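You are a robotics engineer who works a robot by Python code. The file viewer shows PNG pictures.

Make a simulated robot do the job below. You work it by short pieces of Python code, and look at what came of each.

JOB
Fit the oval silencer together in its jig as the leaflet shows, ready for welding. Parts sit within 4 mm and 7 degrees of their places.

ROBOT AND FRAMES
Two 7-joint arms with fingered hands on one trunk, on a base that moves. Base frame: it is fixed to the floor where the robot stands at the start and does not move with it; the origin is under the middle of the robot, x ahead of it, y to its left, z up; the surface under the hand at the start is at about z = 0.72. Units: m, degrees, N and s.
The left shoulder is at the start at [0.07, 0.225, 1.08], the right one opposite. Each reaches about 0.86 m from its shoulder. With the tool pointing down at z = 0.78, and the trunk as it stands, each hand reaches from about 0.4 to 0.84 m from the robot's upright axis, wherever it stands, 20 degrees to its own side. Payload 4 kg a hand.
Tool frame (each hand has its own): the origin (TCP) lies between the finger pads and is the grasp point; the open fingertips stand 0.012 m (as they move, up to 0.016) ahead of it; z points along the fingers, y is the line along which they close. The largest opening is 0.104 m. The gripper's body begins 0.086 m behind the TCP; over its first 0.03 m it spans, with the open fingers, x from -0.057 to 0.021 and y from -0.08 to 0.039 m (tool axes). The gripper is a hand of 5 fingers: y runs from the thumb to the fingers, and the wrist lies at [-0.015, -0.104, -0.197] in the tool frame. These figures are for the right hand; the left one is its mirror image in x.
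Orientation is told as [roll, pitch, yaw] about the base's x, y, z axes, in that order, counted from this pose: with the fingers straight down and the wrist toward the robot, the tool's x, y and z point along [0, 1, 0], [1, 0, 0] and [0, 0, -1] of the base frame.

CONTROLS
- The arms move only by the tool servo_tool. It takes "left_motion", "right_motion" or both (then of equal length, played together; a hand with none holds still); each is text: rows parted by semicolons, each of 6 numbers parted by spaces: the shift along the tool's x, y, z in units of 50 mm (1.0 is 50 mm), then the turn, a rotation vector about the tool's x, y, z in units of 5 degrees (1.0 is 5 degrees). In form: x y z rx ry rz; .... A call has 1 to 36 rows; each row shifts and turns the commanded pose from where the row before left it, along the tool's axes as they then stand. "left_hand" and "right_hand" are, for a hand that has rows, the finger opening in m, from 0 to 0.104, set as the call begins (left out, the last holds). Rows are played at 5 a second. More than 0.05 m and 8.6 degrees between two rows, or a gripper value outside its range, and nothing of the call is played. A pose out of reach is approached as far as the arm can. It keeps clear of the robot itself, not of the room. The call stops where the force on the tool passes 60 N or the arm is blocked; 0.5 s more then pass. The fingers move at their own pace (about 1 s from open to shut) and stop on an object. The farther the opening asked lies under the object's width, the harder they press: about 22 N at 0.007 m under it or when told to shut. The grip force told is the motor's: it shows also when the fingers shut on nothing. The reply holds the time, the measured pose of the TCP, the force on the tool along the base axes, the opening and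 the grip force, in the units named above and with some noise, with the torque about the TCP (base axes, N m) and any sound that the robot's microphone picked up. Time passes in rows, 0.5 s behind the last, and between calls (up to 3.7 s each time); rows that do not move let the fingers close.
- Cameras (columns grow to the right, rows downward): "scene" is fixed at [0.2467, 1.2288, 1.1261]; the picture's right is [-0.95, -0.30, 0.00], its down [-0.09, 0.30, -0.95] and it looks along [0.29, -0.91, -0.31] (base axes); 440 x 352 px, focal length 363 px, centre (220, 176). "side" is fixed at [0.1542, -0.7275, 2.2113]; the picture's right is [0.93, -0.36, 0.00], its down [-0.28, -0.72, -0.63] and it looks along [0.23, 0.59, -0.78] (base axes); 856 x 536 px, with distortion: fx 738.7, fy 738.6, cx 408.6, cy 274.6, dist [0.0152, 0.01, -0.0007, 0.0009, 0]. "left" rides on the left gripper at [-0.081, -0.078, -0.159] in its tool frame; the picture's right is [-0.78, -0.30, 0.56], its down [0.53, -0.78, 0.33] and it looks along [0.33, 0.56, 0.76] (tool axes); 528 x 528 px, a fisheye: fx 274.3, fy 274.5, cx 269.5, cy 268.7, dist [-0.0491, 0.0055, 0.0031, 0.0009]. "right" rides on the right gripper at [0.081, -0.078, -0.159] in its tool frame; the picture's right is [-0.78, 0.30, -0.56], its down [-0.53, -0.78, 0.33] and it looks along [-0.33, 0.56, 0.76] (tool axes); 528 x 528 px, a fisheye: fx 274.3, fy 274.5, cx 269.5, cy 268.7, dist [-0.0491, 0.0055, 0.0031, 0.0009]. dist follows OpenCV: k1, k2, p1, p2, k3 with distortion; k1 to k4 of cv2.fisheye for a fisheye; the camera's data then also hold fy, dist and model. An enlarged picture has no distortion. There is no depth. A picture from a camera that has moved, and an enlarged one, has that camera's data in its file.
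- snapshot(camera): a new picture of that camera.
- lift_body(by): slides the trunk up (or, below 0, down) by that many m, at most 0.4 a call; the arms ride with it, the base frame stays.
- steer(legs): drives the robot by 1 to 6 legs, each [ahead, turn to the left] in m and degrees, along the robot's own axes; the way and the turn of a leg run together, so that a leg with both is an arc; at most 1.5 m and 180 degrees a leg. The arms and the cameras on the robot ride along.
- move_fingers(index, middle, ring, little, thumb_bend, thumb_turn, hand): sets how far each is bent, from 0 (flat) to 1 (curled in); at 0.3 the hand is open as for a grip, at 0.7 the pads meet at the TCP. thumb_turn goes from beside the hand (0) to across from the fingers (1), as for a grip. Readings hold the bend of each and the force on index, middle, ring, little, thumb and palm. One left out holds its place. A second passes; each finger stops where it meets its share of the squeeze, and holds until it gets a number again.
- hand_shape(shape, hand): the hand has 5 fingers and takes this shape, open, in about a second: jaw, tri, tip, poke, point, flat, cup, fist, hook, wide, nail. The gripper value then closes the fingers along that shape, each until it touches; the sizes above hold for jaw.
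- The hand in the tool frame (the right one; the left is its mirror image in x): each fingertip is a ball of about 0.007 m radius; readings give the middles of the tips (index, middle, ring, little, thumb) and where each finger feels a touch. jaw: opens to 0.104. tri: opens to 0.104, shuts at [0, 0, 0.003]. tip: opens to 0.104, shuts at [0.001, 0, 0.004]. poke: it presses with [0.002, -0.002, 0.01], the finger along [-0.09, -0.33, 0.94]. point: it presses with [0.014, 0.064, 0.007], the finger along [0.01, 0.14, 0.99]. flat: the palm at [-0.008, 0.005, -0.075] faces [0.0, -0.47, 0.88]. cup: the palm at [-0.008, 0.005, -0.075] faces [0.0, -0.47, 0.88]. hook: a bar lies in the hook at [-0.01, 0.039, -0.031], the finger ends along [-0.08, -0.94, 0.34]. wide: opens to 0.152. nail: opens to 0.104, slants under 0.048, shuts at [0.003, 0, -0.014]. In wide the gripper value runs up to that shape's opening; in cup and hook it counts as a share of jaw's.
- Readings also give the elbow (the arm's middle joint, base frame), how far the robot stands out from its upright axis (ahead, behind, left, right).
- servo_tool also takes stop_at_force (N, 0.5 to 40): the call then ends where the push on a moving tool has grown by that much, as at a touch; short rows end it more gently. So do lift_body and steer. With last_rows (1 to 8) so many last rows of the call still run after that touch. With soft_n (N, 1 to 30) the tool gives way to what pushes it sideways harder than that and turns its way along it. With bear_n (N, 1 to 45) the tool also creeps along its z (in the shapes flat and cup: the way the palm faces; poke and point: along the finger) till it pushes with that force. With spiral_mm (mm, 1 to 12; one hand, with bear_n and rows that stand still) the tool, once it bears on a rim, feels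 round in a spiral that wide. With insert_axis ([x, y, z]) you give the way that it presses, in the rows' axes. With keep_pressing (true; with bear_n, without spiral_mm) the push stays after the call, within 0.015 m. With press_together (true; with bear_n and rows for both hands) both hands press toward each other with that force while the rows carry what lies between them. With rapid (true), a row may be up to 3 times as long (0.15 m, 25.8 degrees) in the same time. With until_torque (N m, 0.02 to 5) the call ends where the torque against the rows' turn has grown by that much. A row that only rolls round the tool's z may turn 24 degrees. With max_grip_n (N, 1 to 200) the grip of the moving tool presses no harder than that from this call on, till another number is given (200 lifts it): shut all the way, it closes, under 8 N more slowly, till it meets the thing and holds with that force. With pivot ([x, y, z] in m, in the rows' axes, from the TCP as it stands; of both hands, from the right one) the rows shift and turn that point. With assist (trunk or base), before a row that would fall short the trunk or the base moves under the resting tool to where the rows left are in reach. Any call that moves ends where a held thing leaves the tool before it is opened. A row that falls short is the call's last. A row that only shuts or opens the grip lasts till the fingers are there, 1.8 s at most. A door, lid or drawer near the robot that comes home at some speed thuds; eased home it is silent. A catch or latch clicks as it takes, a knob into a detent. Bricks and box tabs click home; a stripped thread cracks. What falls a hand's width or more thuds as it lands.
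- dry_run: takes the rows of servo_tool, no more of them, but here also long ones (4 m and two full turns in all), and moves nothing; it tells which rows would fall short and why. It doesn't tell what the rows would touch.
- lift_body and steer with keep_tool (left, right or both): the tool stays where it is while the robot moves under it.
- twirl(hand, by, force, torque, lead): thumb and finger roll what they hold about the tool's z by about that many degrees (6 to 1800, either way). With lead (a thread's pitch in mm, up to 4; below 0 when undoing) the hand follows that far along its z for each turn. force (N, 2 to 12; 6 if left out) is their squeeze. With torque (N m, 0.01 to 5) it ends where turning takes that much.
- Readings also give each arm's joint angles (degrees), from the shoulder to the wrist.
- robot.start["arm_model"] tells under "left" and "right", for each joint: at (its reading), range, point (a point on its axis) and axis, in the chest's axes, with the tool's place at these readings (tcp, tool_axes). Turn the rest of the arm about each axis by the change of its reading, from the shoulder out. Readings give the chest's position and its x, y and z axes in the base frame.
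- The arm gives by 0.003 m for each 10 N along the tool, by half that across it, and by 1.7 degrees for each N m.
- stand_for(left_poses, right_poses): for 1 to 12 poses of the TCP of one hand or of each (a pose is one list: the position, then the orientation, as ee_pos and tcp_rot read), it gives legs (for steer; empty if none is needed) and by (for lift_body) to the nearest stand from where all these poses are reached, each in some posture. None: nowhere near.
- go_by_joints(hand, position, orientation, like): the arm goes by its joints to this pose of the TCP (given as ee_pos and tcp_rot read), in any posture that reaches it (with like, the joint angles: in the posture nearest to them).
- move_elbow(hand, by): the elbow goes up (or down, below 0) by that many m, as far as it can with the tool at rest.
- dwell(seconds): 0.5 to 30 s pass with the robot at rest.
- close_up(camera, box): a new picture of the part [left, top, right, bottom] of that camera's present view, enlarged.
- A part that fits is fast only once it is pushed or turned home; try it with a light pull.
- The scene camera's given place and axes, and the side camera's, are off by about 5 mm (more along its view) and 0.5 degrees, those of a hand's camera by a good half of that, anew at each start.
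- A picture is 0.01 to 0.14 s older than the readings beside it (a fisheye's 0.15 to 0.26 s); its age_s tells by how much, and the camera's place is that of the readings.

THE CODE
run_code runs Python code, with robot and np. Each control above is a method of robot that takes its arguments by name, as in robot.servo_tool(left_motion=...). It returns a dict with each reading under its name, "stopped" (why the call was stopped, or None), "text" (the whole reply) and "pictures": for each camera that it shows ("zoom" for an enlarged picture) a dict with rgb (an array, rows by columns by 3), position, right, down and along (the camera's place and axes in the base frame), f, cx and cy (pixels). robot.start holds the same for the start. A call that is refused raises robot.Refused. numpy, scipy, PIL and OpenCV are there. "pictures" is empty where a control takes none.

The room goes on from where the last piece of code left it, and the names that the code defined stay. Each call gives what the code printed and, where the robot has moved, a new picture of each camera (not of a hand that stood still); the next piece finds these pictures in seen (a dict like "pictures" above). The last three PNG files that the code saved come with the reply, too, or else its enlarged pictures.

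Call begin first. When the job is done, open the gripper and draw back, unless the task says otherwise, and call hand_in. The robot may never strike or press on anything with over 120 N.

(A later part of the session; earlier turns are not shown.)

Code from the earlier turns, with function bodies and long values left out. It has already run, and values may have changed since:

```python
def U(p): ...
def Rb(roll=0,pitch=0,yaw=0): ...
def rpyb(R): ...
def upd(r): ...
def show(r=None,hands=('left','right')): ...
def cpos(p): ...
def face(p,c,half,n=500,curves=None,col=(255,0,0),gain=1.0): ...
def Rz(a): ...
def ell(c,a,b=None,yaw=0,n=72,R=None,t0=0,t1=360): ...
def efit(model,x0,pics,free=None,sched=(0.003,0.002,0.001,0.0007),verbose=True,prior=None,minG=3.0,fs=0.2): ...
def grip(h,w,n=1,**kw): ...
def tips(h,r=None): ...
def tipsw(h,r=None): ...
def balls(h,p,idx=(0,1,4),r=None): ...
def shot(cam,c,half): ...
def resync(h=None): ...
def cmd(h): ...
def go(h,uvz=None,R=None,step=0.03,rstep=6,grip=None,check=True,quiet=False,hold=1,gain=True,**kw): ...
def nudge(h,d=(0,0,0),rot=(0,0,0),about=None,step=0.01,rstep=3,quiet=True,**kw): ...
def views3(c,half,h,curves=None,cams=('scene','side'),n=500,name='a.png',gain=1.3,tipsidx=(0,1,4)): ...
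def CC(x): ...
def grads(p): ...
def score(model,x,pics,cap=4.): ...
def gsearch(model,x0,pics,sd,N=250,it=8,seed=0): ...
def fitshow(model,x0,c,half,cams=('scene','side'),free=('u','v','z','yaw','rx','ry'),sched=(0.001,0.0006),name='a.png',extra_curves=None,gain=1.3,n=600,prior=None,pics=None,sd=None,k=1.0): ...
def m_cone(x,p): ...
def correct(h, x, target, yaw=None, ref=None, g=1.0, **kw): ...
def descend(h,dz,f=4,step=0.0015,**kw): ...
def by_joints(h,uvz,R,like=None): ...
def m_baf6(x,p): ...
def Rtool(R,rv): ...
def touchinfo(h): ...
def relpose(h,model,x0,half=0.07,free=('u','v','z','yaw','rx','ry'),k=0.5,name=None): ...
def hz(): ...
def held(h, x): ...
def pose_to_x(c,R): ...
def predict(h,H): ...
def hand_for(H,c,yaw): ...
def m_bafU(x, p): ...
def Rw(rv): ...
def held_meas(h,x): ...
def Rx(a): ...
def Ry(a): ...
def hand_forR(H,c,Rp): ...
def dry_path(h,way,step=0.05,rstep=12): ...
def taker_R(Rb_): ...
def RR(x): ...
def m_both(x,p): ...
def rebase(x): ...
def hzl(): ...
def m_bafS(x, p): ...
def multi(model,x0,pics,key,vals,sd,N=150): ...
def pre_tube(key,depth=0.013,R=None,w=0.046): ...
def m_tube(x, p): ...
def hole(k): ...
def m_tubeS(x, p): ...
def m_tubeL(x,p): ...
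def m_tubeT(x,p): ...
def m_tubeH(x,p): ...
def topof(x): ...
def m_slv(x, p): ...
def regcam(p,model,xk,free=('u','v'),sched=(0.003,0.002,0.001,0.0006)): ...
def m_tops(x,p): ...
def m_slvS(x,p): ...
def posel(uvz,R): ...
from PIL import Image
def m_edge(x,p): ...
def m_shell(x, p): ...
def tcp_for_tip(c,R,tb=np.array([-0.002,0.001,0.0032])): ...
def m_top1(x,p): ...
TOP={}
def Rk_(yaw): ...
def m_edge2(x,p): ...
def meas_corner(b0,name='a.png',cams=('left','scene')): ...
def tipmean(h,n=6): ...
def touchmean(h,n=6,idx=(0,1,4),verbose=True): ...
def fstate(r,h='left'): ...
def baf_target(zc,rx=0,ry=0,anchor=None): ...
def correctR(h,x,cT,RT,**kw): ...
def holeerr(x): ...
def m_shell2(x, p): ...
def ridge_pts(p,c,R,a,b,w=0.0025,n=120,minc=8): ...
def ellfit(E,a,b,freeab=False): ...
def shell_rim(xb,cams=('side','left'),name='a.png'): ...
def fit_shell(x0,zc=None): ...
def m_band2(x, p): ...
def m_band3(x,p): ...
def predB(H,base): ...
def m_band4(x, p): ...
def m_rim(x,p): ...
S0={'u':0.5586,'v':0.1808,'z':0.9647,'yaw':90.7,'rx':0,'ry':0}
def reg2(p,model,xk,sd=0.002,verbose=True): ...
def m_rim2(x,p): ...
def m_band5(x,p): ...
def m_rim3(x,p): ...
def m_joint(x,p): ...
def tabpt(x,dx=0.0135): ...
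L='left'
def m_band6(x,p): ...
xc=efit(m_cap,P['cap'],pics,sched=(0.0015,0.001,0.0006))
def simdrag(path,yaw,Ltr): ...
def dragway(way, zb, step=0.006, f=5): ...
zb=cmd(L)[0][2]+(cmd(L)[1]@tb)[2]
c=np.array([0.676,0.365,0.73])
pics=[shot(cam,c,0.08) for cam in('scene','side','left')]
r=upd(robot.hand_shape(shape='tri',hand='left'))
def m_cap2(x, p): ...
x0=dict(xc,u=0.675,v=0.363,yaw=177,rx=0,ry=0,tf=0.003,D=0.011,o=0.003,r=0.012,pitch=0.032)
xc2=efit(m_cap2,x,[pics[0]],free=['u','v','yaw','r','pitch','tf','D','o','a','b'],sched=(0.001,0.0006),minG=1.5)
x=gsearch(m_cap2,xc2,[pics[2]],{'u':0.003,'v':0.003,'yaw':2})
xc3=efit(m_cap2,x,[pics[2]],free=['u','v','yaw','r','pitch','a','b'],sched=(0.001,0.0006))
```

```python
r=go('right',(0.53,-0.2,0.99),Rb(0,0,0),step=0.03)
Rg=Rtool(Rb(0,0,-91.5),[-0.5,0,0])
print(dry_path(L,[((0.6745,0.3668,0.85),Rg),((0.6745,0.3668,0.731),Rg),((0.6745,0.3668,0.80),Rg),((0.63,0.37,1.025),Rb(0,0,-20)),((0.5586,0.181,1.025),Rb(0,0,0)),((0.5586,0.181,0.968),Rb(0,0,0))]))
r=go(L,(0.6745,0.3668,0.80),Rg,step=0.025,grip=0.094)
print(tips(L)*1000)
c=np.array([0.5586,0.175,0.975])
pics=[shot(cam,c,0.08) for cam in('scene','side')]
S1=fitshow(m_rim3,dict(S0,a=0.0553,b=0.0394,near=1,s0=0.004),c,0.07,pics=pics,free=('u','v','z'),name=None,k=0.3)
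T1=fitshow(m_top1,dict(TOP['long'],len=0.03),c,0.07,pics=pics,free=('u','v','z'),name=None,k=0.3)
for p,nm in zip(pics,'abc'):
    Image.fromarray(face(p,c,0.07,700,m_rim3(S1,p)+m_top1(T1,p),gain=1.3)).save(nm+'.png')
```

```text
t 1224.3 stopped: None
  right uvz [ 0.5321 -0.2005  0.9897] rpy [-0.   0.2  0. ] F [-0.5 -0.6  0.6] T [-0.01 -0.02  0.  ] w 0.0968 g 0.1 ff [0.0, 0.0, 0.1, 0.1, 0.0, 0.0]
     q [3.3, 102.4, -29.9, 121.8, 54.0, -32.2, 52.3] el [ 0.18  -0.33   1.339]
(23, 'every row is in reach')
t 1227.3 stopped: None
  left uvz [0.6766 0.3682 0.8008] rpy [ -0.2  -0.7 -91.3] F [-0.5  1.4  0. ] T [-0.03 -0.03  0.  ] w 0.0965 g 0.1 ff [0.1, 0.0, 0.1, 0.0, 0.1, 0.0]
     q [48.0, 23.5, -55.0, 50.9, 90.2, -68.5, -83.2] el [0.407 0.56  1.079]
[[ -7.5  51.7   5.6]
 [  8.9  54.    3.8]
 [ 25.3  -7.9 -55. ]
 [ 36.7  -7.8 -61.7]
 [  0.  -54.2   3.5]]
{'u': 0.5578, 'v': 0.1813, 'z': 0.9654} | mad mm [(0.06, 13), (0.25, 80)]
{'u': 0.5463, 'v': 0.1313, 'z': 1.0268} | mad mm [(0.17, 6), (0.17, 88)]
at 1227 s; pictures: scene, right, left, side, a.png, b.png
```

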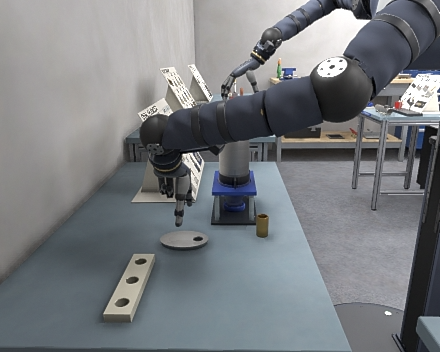

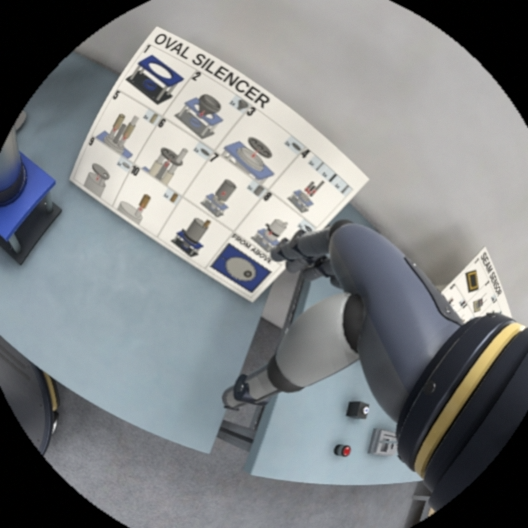

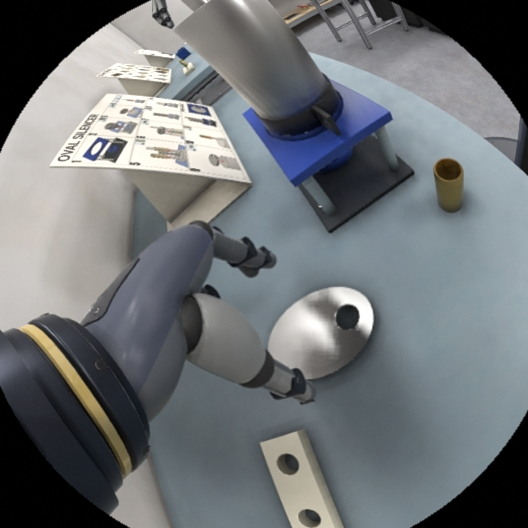

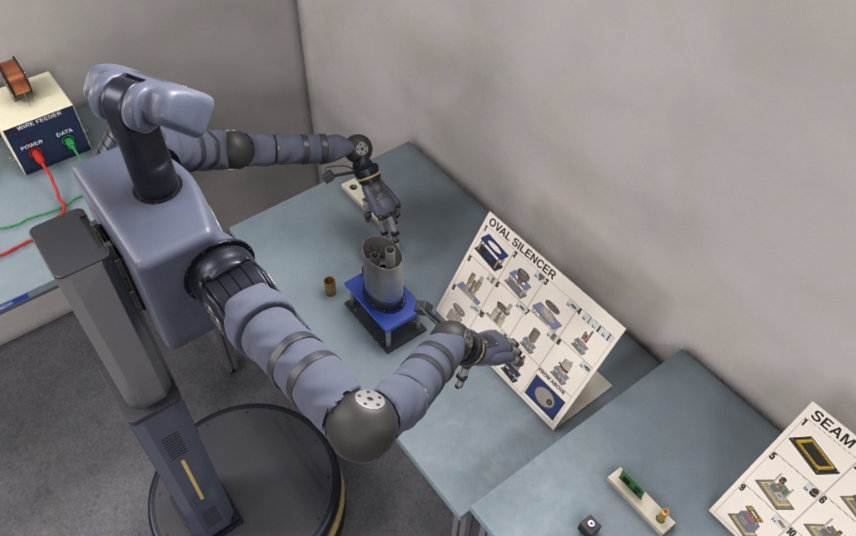

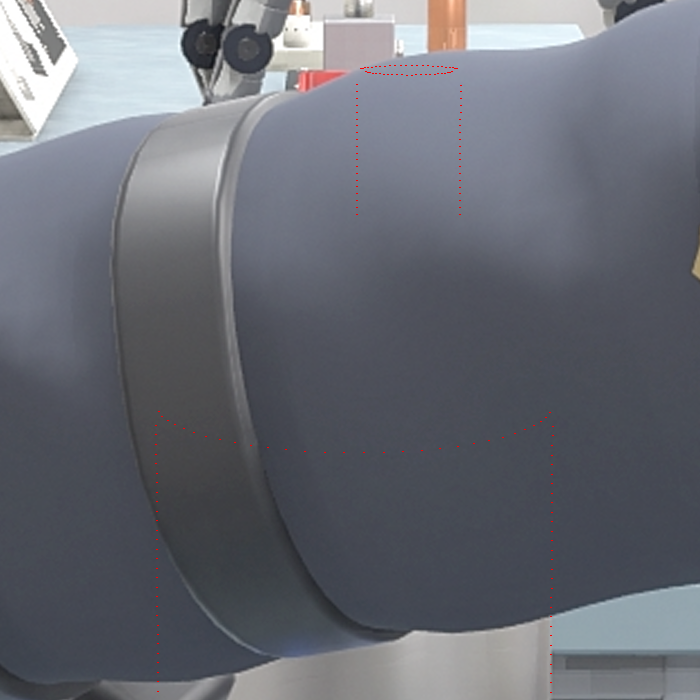

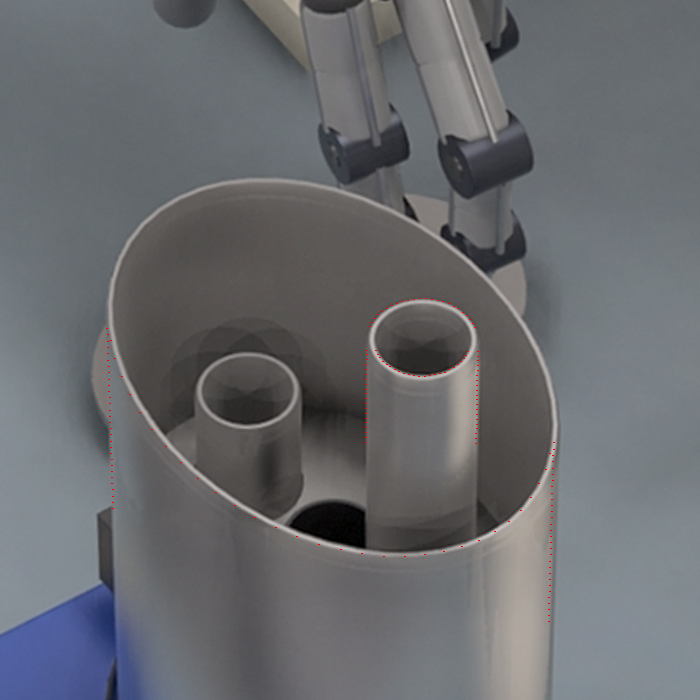

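```python
T1=efit(m_top1,dict(TOP['long'],len=0.03),[pics[1]],free=['u','v'],sched=(0.001,0.0006))
def m_rimS(x,p):
    c=CC(x);R=RR(x); return [ell(c,x['a'],x['b'],R=R,n=72)]
S1=efit(m_rimS,dict(S0,a=0.0553,b=0.0394),[pics[1]],free=['u','v','yaw','a','b'],sched=(0.001,0.0006))
print('tube rel. shell',(CC(T1)-CC(S1))@Rz(S1['yaw']))
r=go(L,(0.6745,0.3668,0.742),Rg,step=0.008,grip=0.089,hold=2,stop_at_force=3)
print(tips(L)*1000,tipsw(L))
c=np.array([0.6745,0.3668,0.733])
pics=[shot(cam,c,0.07) for cam in('scene','left')]
for p,nm in zip(pics,'abc'):
    Image.fromarray(face(p,c,0.065,800,m_cap2(xc2,p)+balls(L,p),gain=1.4)).save(nm+'.png')
```

```text
{'u': 0.5586, 'v': 0.1493} | mad mm [(0.09, 88)]
{'u': 0.5587, 'v': 0.1812, 'yaw': 89.9485, 'a': 0.0552, 'b': 0.0395} | mad mm [(0.07, 72)]
tube rel. shell [-0.0319  0.      0.0376]
t 1232.3 stopped: None
  left uvz [0.6751 0.3657 0.7415] rpy [  0.   -0.6 -91.5] F [ 0.3  0.2 -0.7] T [ 0.02 -0.01 -0.01] w 0.0901 g 0.1 ff [0.0, 0.0, 0.1, 0.0, 0.0, 0.1]
     q [47.4, 16.0, -53.6, 34.1, 90.5, -65.6, -95.4] el [0.415 0.52  1.067]
[[ -8.3  52.1   3.3]
 [  9.1  52.    3.7]
 [ 25.3  -7.9 -55. ]
 [ 35.8  -8.2 -62.2]
 [  0.  -53.2   2.8]] [[0.6654 0.3138 0.7387]
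 [0.6828 0.3134 0.7383]
 [0.7006 0.3735 0.7964]
 [0.7111 0.3736 0.8036]
 [0.6765 0.4188 0.7381]]
at 1232 s; pictures: scene, left, side, a.png, b.png
```

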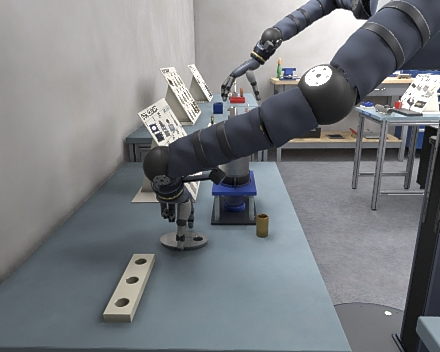

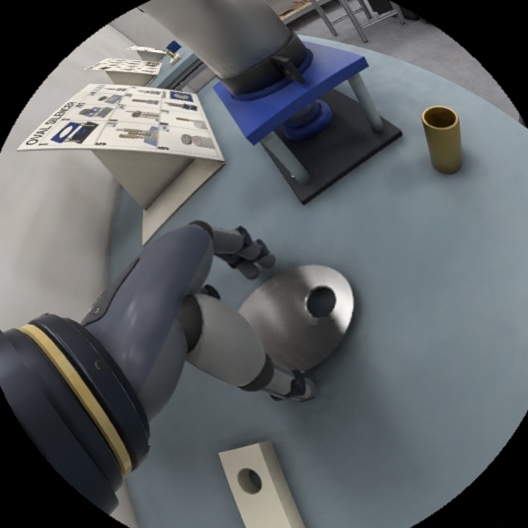

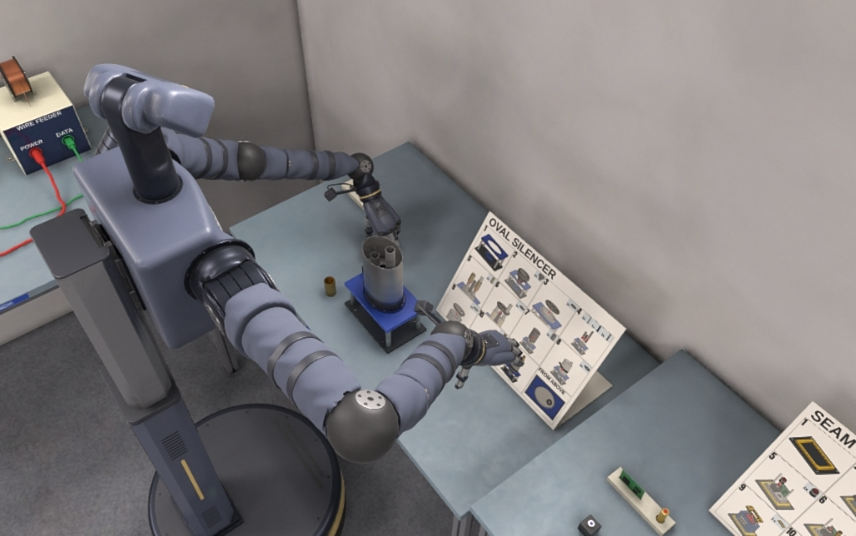

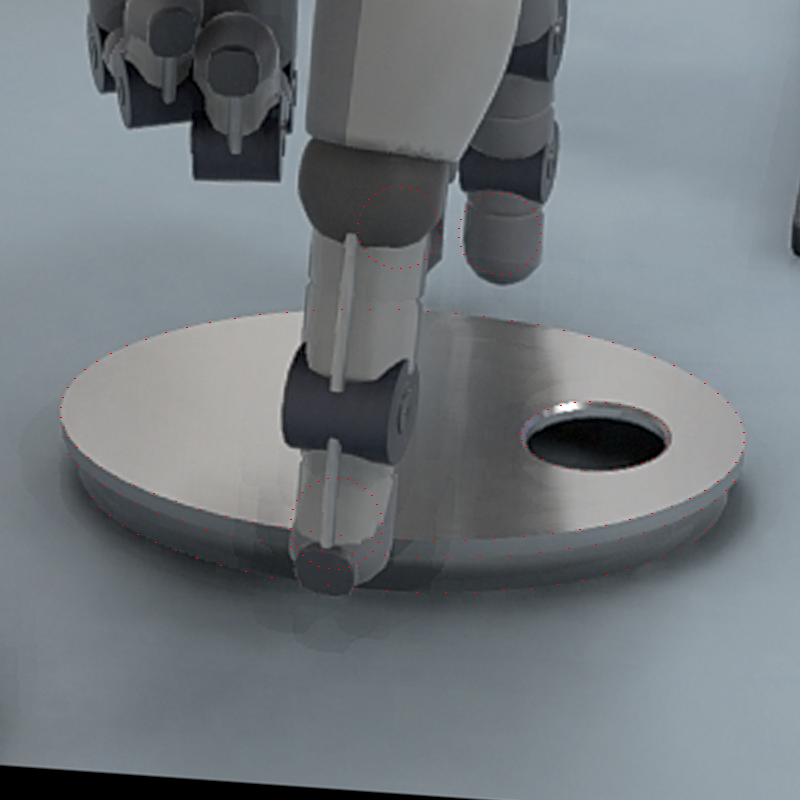

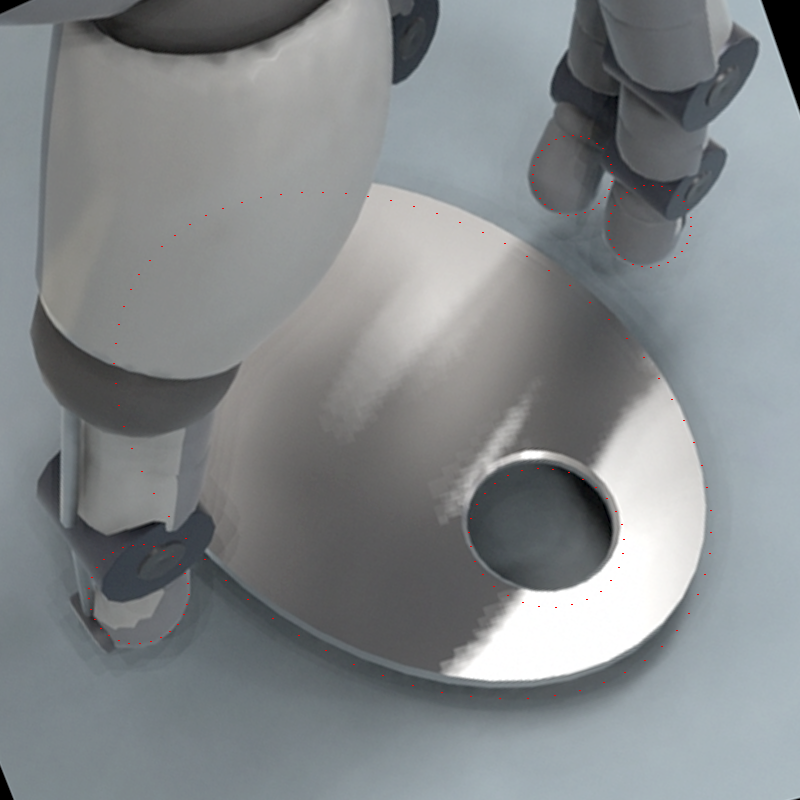

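```python
x=gsearch(m_cap2,xc2,[pics[1]],{'u':0.002,'v':0.002,'z':0.002})
xr=efit(m_cap2,x,[pics[1]],free=['u','v','z','yaw'],sched=(0.001,0.0006))
print('cap rel. to tips: ',CC(xr)-tipsw(L)[[0,1,4]].T@np.array([0.25,0.25,0.5]))
Image.fromarray(face(pics[1],c,0.065,800,m_cap2(xr,pics[1])+balls(L,pics[1]),gain=1.4)).save('a.png')
```

```text
{'u': 0.6766, 'v': 0.3658, 'z': 0.7309, 'yaw': 178.7541} | mad mm [(0.12, 71)]
cap rel. to tips:  [ 0.0013 -0.0004 -0.0074]
at 1232 s; pictures: a.png
```

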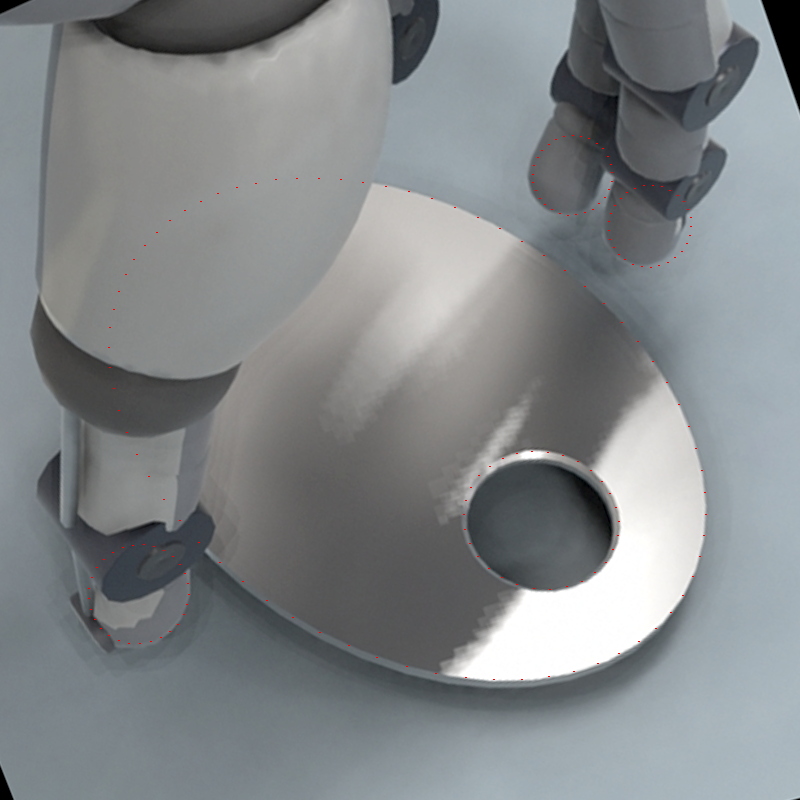

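```python
r=nudge(L,(0.0015,0,-0.006),step=0.002,hold=1,stop_at_force=2)
st=descend(L,0.008,f=1.2,step=0.0006); touchinfo(L); print(tipsw(L)[[0,1,4]])
```

```text
>> stopped in row 11 (left hand): the force on the tool changed by as much as was asked; the commanded pose now lies on the row's line, as far along as the tool got
stopped: stopped in row 11 (left hand): the force on the tool changed by as much as was asked; the commanded pose now lies on the row's line, as far along as the tool got
t 1239.0 stopped: None
  left uvz [0.6773 0.3656 0.7311] rpy [  0.   -0.6 -91.5] F [-0.1 -0.3  0.7] T [-0.01  0.01  0.  ] w 0.0886 g 0.0 ff [0.0, 0.6, 0.0, 0.0, 0.2, 0.0]
     q [48.4, 13.3, -52.9, 27.5, 90.9, -65.4, -99.5] el [0.418 0.505 1.068]
     idx c [-8.3 52.1  3.3] touch-c None F 0.0
     mid c [ 9.1 52.   3.7] touch-c [3.9 0.7 8. ] F 0.6
     thb c [ -0.7 -52.    2.7] touch-c None F 0.2
[[0.6677 0.3137 0.7283]
 [0.6851 0.3133 0.7279]
 [0.678  0.4176 0.7279]]
at 1239 s; pictures: scene, left, side
```

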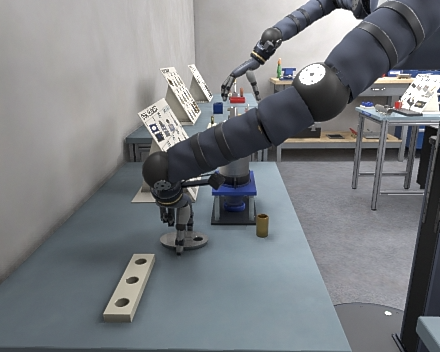

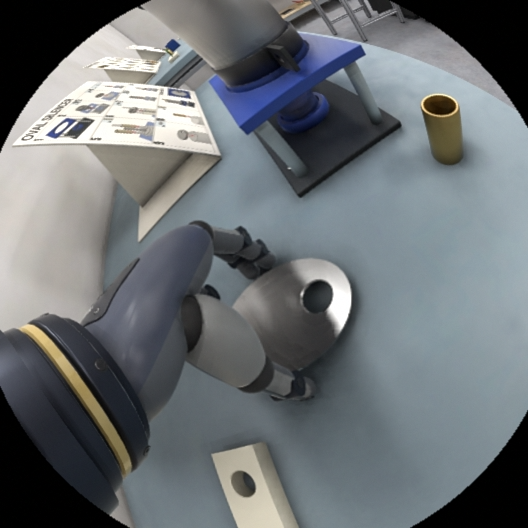

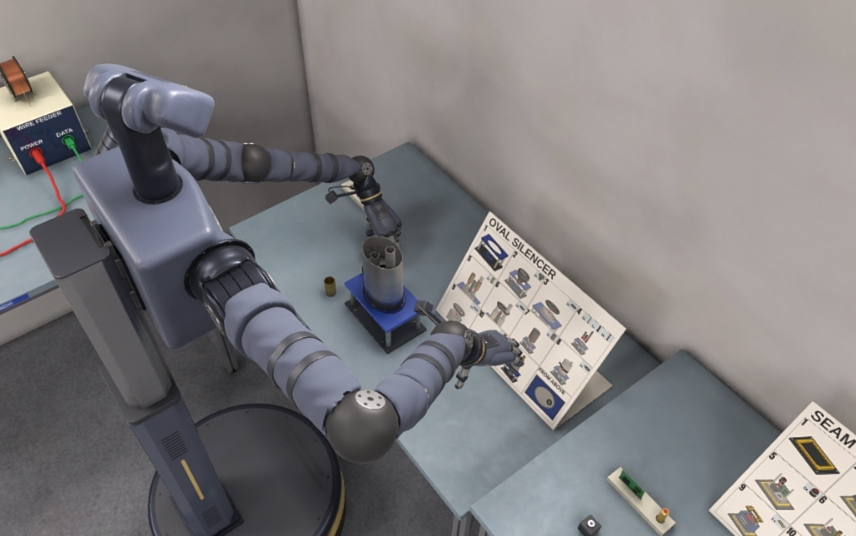

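```python
r=nudge(L,(0,0,0.0006),hold=1)
r=grip(L,0.078,n=5,max_grip_n=2); show(r,(L,)); touchinfo(L)
r=grip(L,0.068,n=5,max_grip_n=6); show(r,(L,)); touchmean(L,4)
pics=[shot(cam,c,0.07) for cam in('scene','left')]
xr=efit(m_cap2,gsearch(m_cap2,xr,[pics[1]],{'u':0.001,'v':0.001,'z':0.001}),[pics[1]],free=['u','v','z','yaw','rx','ry'],sched=(0.001,0.0006))
xs_=efit(m_cap2,xc2,[pics[0]],free=['u','v','yaw','rx','ry'],sched=(0.001,0.0006))
Image.fromarray(face(pics[0],c,0.065,800,m_cap2(xs_,pics[0]),gain=1.4)).save('a.png')
Image.fromarray(face(pics[1],c,0.065,800,m_cap2(xr,pics[1]),gain=1.4)).save('b.png')
```

```text
t 1243.3 stopped: None
  left uvz [0.6771 0.367  0.732 ] rpy [  0.   -0.6 -91.5] F [ 0.2 -0.2  0.2] T [ 0.01 -0.01  0.06] w 0.0776 g 0.4 ff [0.8, 0.4, 0.0, 0.0, 0.8, 0.0]
     q [48.3, 13.5, -52.9, 28.0, 90.8, -65.5, -99.2] el [0.419 0.506 1.066]
     idx c [-8.2 45.5  4. ] touch-c [ 0.4 -5.6  0.3] F 0.8
     mid c [ 8.9 45.7  4. ] touch-c [-1.1 -6.  -0.3] F 0.4
     thb c [  0.7 -47.3   2.8] touch-c [-1.3  7.   0.5] F 0.8
t 1244.7 stopped: None
  left uvz [0.6786 0.3672 0.7328] rpy [  0.   -0.6 -91.5] F [ 0.1 -0.5  0.2] T [-0.05 -0.01  0.05] w 0.0761 g 5.9 ff [2.9, 2.7, 0.0, 0.0, 4.4, 0.1]
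     q [48.3, 13.5, -52.9, 27.9, 90.9, -65.5, -99.4] el [0.419 0.506 1.066]
   finger 0 tip [-8.6 45.1  4. ] touch [-7.9 39.6  3.8] n 4 F 2.9
   finger 1 tip [ 8.6 45.2  3.4] touch [ 9.7 40.7  6.6] n 4 F 2.6
   finger 4 tip [  0.6 -46.1   3.1] touch [ -0.1 -39.8   3.2] n 4 F 4.5
   tcp [0.6786 0.3672 0.7328]
{'u': 0.6757, 'v': 0.3688, 'z': 0.7302, 'yaw': 178.9864, 'rx': 0.9648, 'ry': -0.4857} | mad mm [(0.1, 70)]
{'u': 0.6743, 'v': 0.3678, 'yaw': 179.1877, 'rx': -0.0014, 'ry': -0.1028} | mad mm [(0.08, 150)]
at 1247 s; pictures: scene, left, side, a.png, b.png
```

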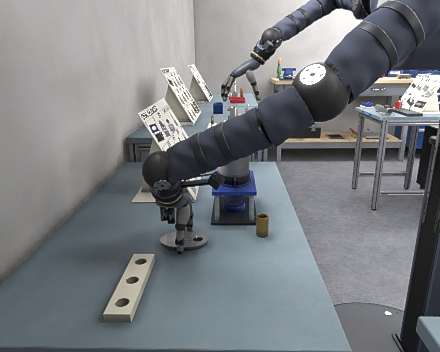

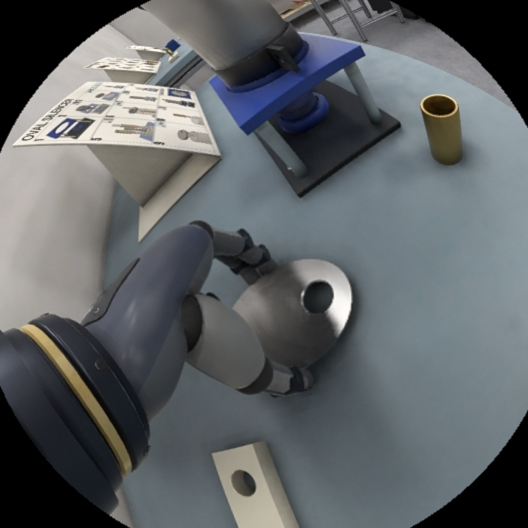

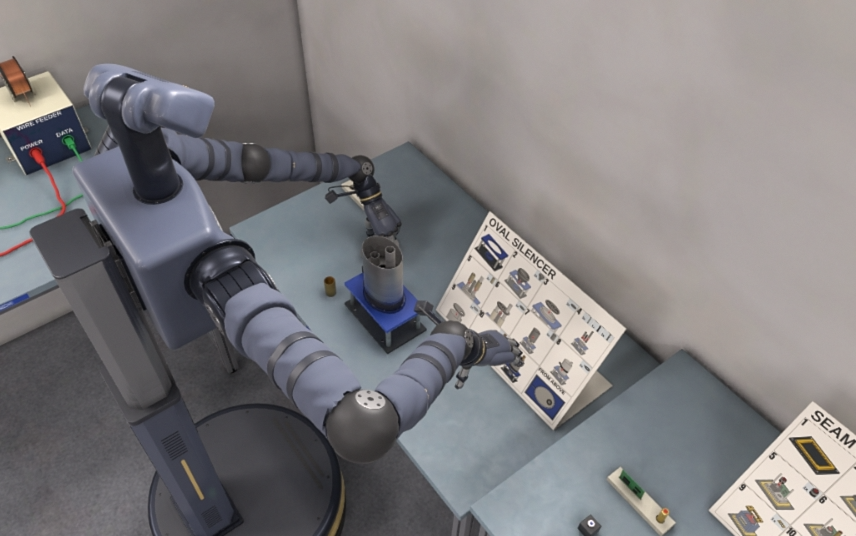

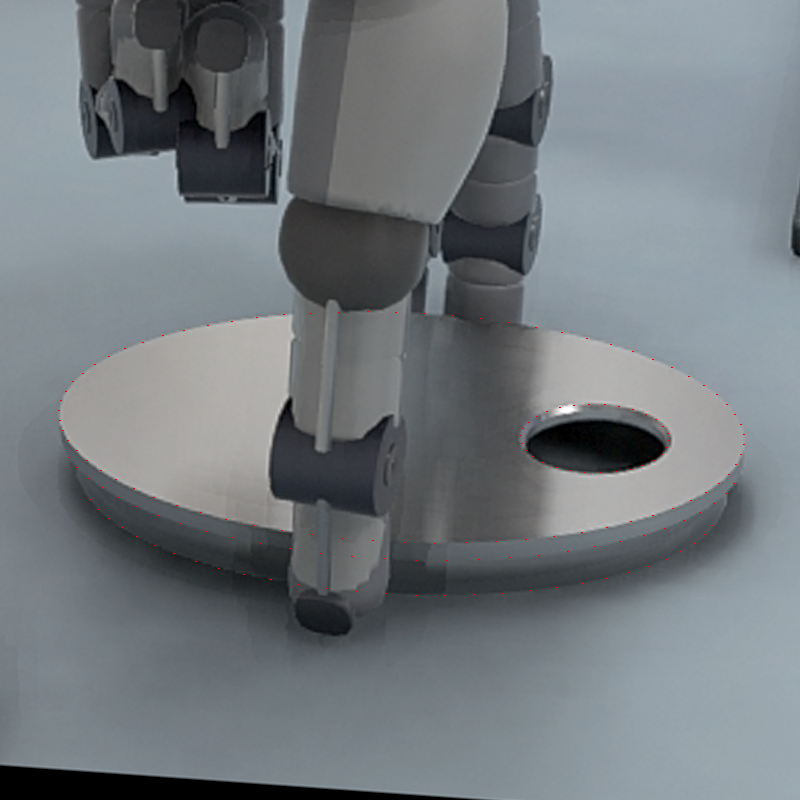

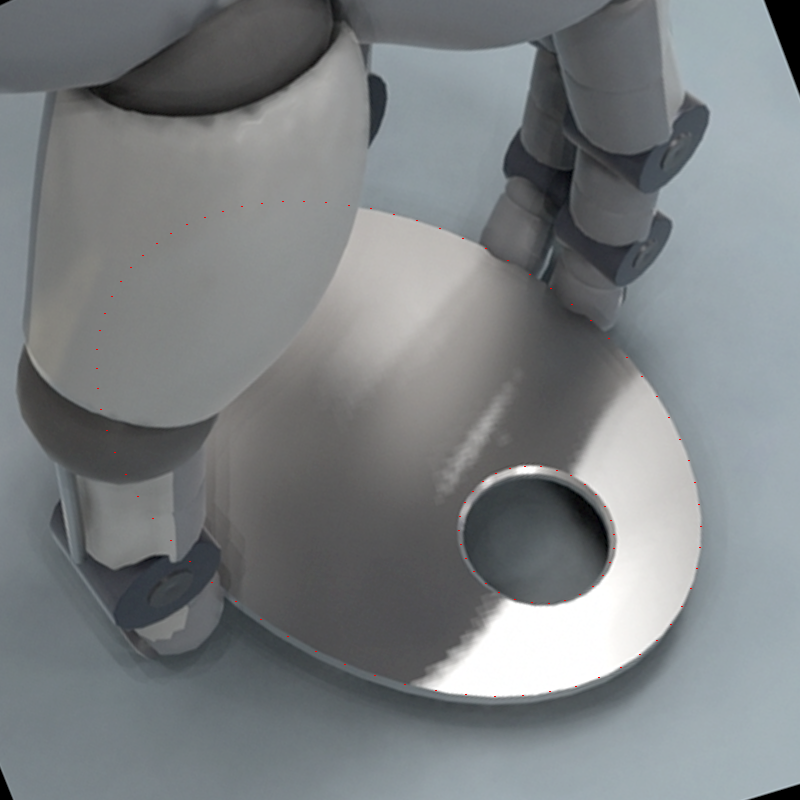

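```python
HC=held(L,xs_)
r=nudge(L,(0,0,0.005),step=0.001,hold=2); show(r,(L,))
xa,xb_=dict(xs_,z=xs_['z']+0.005),dict(xr,z=xr['z']+0.005)
for k in range(3):
    pics=[shot(cam,c,0.07) for cam in('scene','left')]
    xb_=efit(m_cap2,gsearch(m_cap2,xb_,[pics[1]],{'u':0.0005,'v':0.0005,'z':0.001,'rx':0.7,'ry':1},N=100,it=5),[pics[1]],free=['u','v','z','yaw','rx','ry'],sched=(0.001,0.0006))
    xa=efit(m_cap2,gsearch(m_cap2,xa,[pics[0]],{'z':0.001,'rx':0.7,'ry':1},N=100,it=5),[pics[0]],free=['u','z','yaw','rx','ry'],sched=(0.001,0.0006))
    if k<2: touchmean(L,6)
Image.fromarray(face(pics[0],c,0.065,800,m_cap2(xa,pics[0]),gain=1.4)).save('a.png')
Image.fromarray(face(pics[1],c,0.065,800,m_cap2(xb_,pics[1]),gain=1.4)).save('b.png')
```

```text
t 1250.4 stopped: None
  left uvz [0.6769 0.3666 0.7358] rpy [  0.   -0.5 -91.5] F [-0.2  0.2 -1.8] T [-0.    0.02  0.  ] w 0.0765 g 5.7 ff [2.5, 2.2, 0.0, 0.1, 4.8, 0.0]
     q [47.9, 14.6, -53.1, 30.6, 90.5, -65.6, -97.6] el [0.417 0.513 1.071]
{'u': 0.675, 'v': 0.3678, 'z': 0.7348, 'yaw': 179.8937, 'rx': 0.0011, 'ry': 0.0706} | mad mm [(0.08, 75)]
{'u': 0.6741, 'z': 0.7331, 'yaw': 179.0625, 'rx': 0.3727, 'ry': 0.7126} | mad mm [(0.01, 138)]
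   finger 0 tip [-7.5 43.9  4. ] touch [-8.  38.9  3.8] n 6 F 2.7
   finger 1 tip [ 9.3 44.1  3.7] touch [ 8.2 39.1  4. ] n 6 F 2.2
   finger 4 tip [  0.  -46.6   3.3] touch [ -0.8 -40.3   3.1] n 6 F 4.9
   tcp [0.677  0.3665 0.7358]
{'u': 0.6748, 'v': 0.3675, 'z': 0.7352, 'yaw': 180.2824, 'rx': 0.518, 'ry': 0.245} | mad mm [(0.08, 72)]
{'u': 0.6737, 'z': 0.7335, 'yaw': 179.3807, 'rx': 0.7118, 'ry': 0.8617} | mad mm [(0.02, 138)]
   finger 0 tip [-7.5 43.9  4. ] touch [-8.3 39.   3.9] n 6 F 2.7
   finger 1 tip [ 9.3 44.1  3.7] touch [ 8.  39.1  3.9] n 6 F 2.2
   finger 4 tip [  0.  -46.6   3.3] touch [ -1.  -40.    3.1] n 6 F 4.9
   tcp [0.6769 0.3664 0.7358]
{'u': 0.6748, 'v': 0.3676, 'z': 0.7352, 'yaw': 180.4452, 'rx': 0.3515, 'ry': 0.1635} | mad mm [(0.1, 74)]
{'u': 0.6738, 'z': 0.7335, 'yaw': 179.4341, 'rx': 0.7098, 'ry': 0.8373} | mad mm [(0.01, 136)]
at 1260 s; pictures: scene, left, side, a.png, b.png
```

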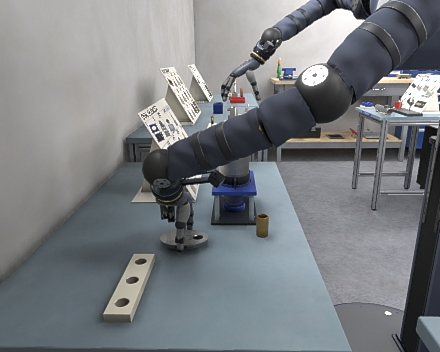

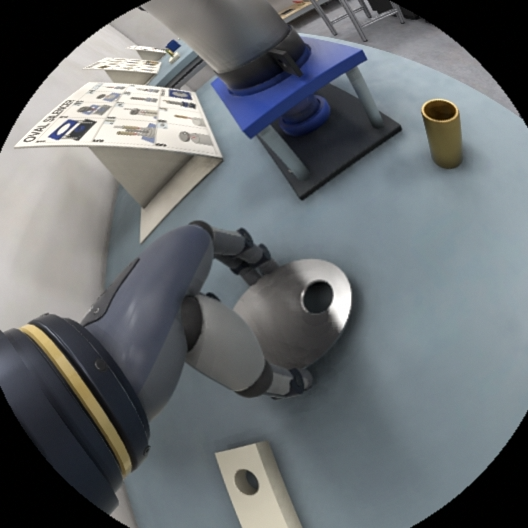

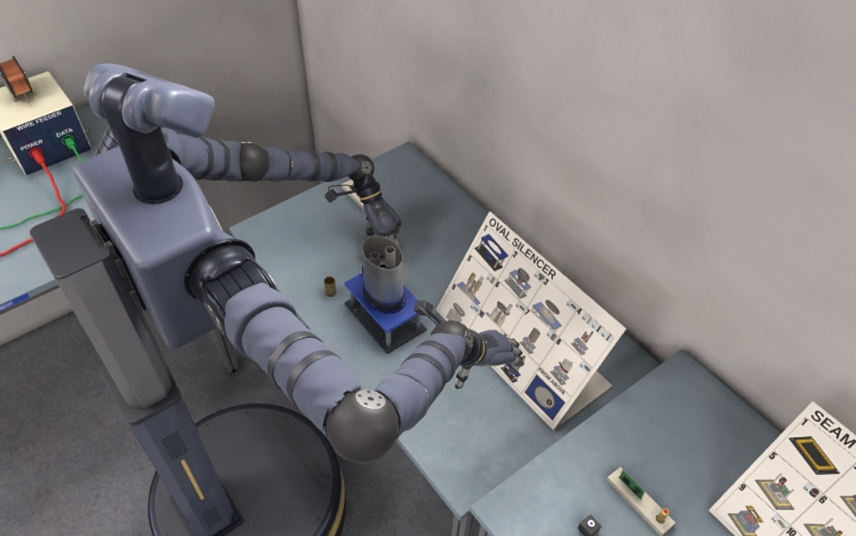

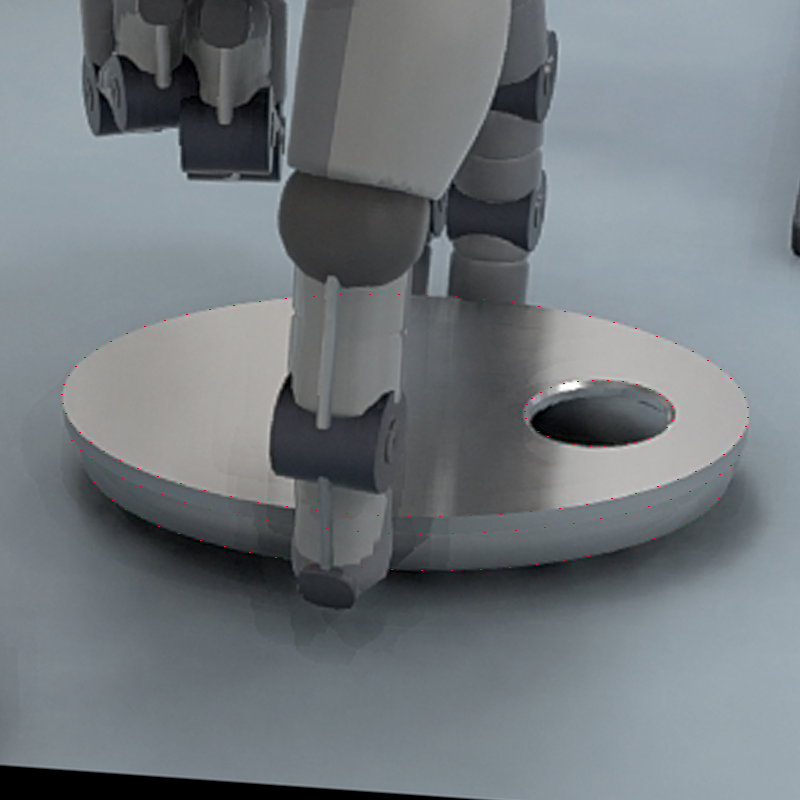

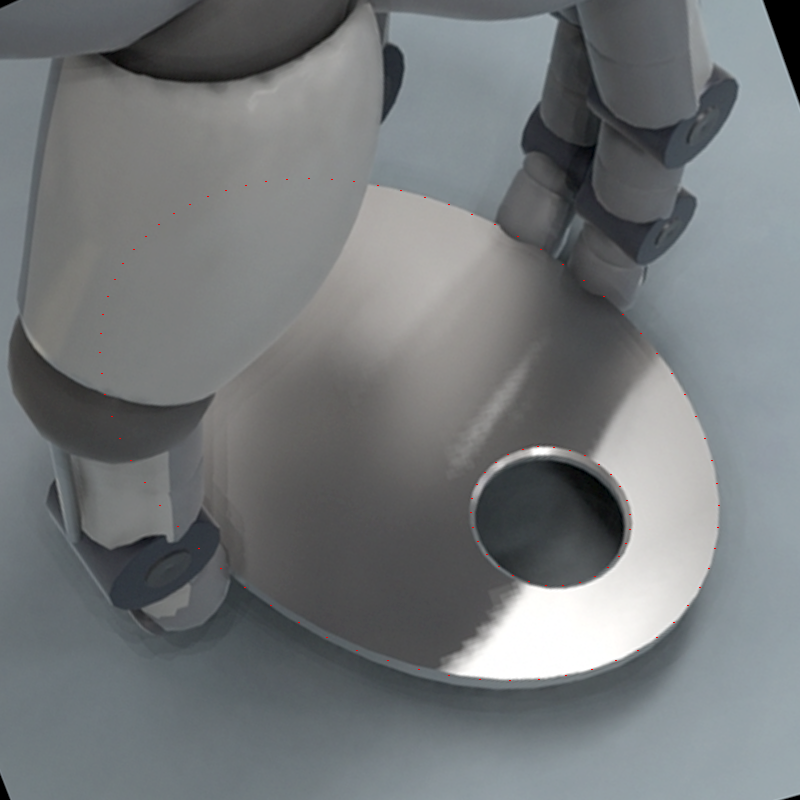

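```python
HC=held(L,xa); HCl=held(L,xb_)
r=nudge(L,(0,0,0.03),step=0.008,hold=0)
r=upd(robot.lift_body(by=0.10)); print(r['stopped'],U(r['chest position'])); resync(); touchinfo(L)
pT,RT=hand_for(HC,(0.5587,0.1811,1.028),-90); print(pT,rpyb(RT))
pM,RM=hand_for(HC,(0.62,0.36,1.028),-100)
print(dry_path(L,[(pM,RM),(pT,RT),(pT-[0,0,0.06],RT)]))
r=go(L,pM,RM,step=0.015,rstep=4,hold=1); touchinfo(L)
x0=dict(xa,**predict(L,HC)); print({k:round(float(x0[k]),4) for k in('u','v','z','yaw','rx','ry')})
pics=[shot(cam,CC(x0),0.07) for cam in('scene','left')]
x1=dict(xa,**predict(L,HCl))
xl=efit(m_cap2,gsearch(m_cap2,x1,[pics[1]],{'u':0.001,'v':0.001,'z':0.001,'rx':0.7,'ry':1},N=100,it=5),[pics[1]],free=['u','v','z','yaw','rx','ry'],sched=(0.001,0.0006))
print('pred',{k:round(float(x1[k]),4) for k in('u','v','z','yaw','rx','ry')})
Image.fromarray(face(pics[0],CC(x0),0.065,700,m_cap2(x0,pics[0]),gain=1.4)).save('a.png')
Image.fromarray(face(pics[1],CC(x0),0.065,700,m_cap2(xl,pics[1]),gain=1.4)).save('b.png')
```

```text
None [0.0994 0.221  1.3771]
     idx c [-7.5 43.9  4. ] touch-c [-0.1 -4.8  0.1] F 2.7
     mid c [ 9.3 44.1  3.7] touch-c [-1.6 -4.   0.3] F 2.3
     thb c [  0.  -46.6   3.3] touch-c [-1.   6.9  0.8] F 4.9
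[0.5609 0.1847 1.0312] [ 0.8558 -1.2876 -0.9482]
(13, 'every row is in reach')
t 1269.6 stopped: None
  left uvz [0.6223 0.3634 1.0315] rpy [  1.   -1.4 -11. ] F [-1.   0.6 -1.5] T [-0.05  0.01  0.04] w 0.0743 g 5.8 ff [2.7, 2.1, 0.0, 0.0, 4.6, 0.0]
     q [31.0, 35.6, -44.8, 114.2, 22.8, -78.5, 40.4] el [0.322 0.624 1.15 ]
     idx c [-7.5 43.9  4. ] touch-c [-0.3 -4.6  0.1] F 2.7
     mid c [ 9.3 44.1  3.7] touch-c [-0.9 -4.7  0.3] F 2.1
     thb c [  0.  -46.6   3.3] touch-c [-1.   6.1 -0.9] F 4.6
{'u': 0.6198, 'v': 0.3601, 'z': 1.0281, 'yaw': -100.0242, 'rx': 0.0601, 'ry': -0.0689}
{'u': 0.6218, 'v': 0.3625, 'z': 1.0301, 'yaw': -101.6416, 'rx': -0.3601, 'ry': 0.6284} | mad mm [(0.08, 68)]
pred {'u': 0.6202, 'v': 0.3611, 'z': 1.0298, 'yaw': -99.0114, 'rx': 0.6658, 'ry': -0.5331}
at 1270 s; pictures: scene, right, left, side, a.png, b.png
```

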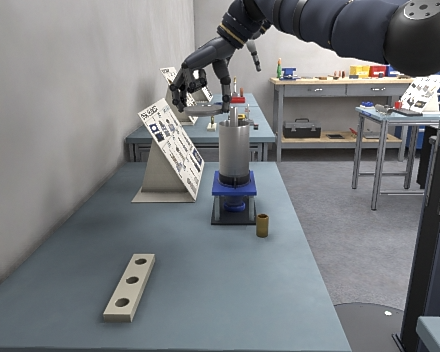

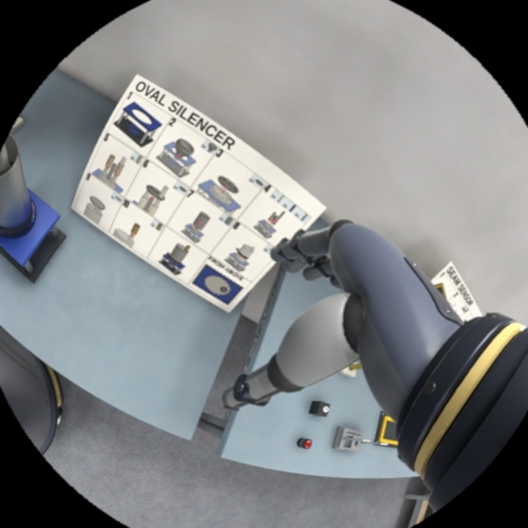

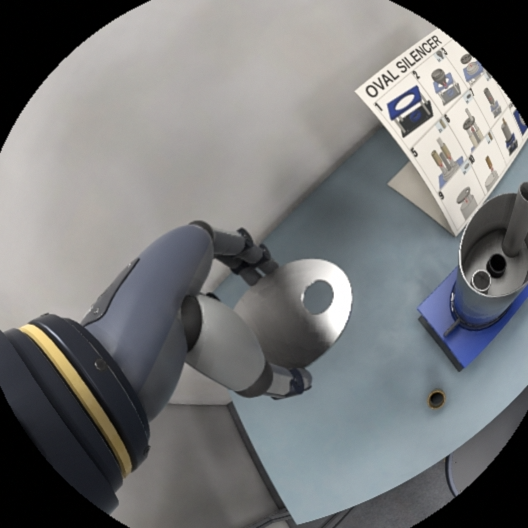

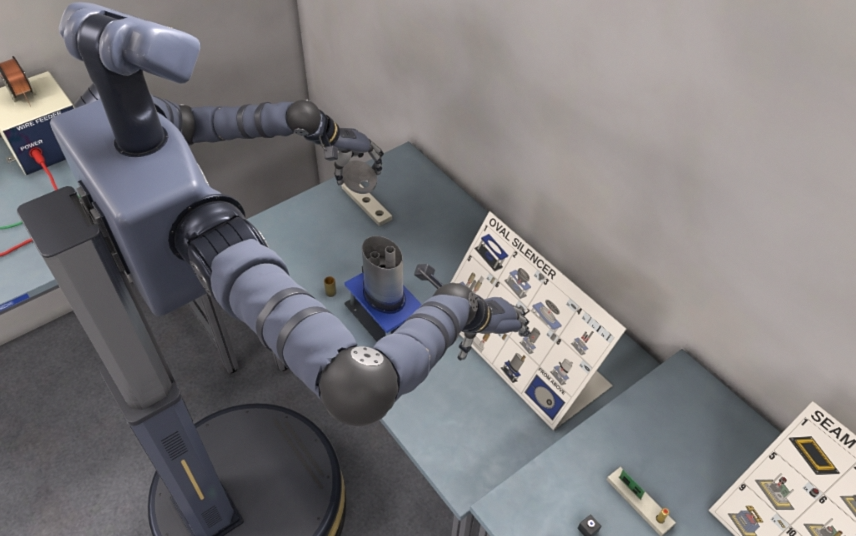

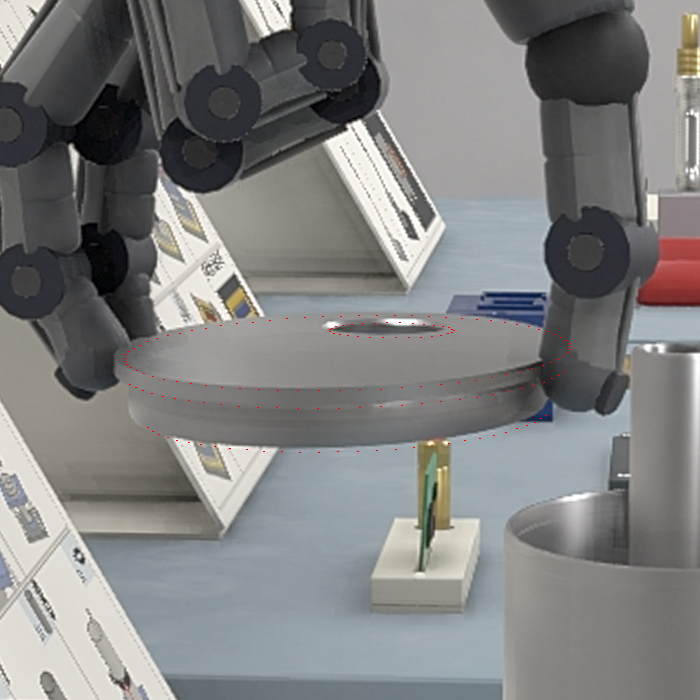

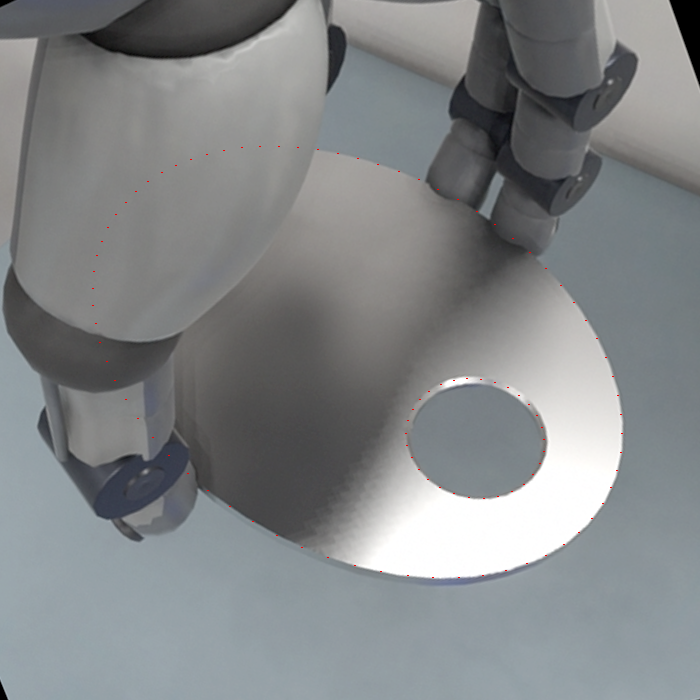

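```python
r=go(L,pT,RT,step=0.012,rstep=3,hold=2,stop_at_force=4); touchinfo(L)
x0=dict(xa,**predict(L,HC)); c=np.array([0.5587,0.175,1.0])
pics=[shot(cam,c,0.085) for cam in('scene','side','left')]
xq=fitshow(m_cap2,dict(x0,yaw=x0['yaw']-1.5),c,0.07,pics=pics[:2],name=None,k=0.7)
T2=efit(m_top1,dict(T1,len=0.03),[pics[0],pics[1]],free=['u','v'],sched=(0.001,0.0006))
for p,nm in zip(pics,'abc'):
    Image.fromarray(face(p,c,0.075,700,m_cap2(xq,p)+m_top1(T2,p),gain=1.3)).save(nm+'.png')
```

```text
t 1279.8 stopped: None
  left uvz [0.5599 0.1857 1.0309] rpy [ 1.1 -1.  -1.4] F [-0.2 -0.1 -1.7] T [ 0.01  0.02 -0.02] w 0.0737 g 6.2 ff [2.7, 2.2, 0.0, 0.1, 4.9, 0.0]
     q [32.3, 6.9, -60.1, 109.2, -1.7, -100.5, 58.4] el [0.355 0.466 1.103]
     idx c [-9.3 44.9  3.2] touch-c [ 1.  -5.5  0.4] F 2.7
     mid c [ 9.4 44.9  3.6] touch-c [-1.9 -6.1 -0.1] F 2.2
     thb c [  0.  -46.6   3.3] touch-c [-1.1  6.6 -0.3] F 4.9
{'u': 0.559, 'v': 0.1846, 'z': 1.0284, 'yaw': -91.6268, 'rx': 0.8557, 'ry': -0.0323} | mad mm [(0.16, 145), (0.11, 71)]
{'u': 0.5589, 'v': 0.149} | mad mm [(0.18, 88), (0.11, 54)]
at 1280 s; pictures: scene, left, side, a.png, b.png, c.png
```

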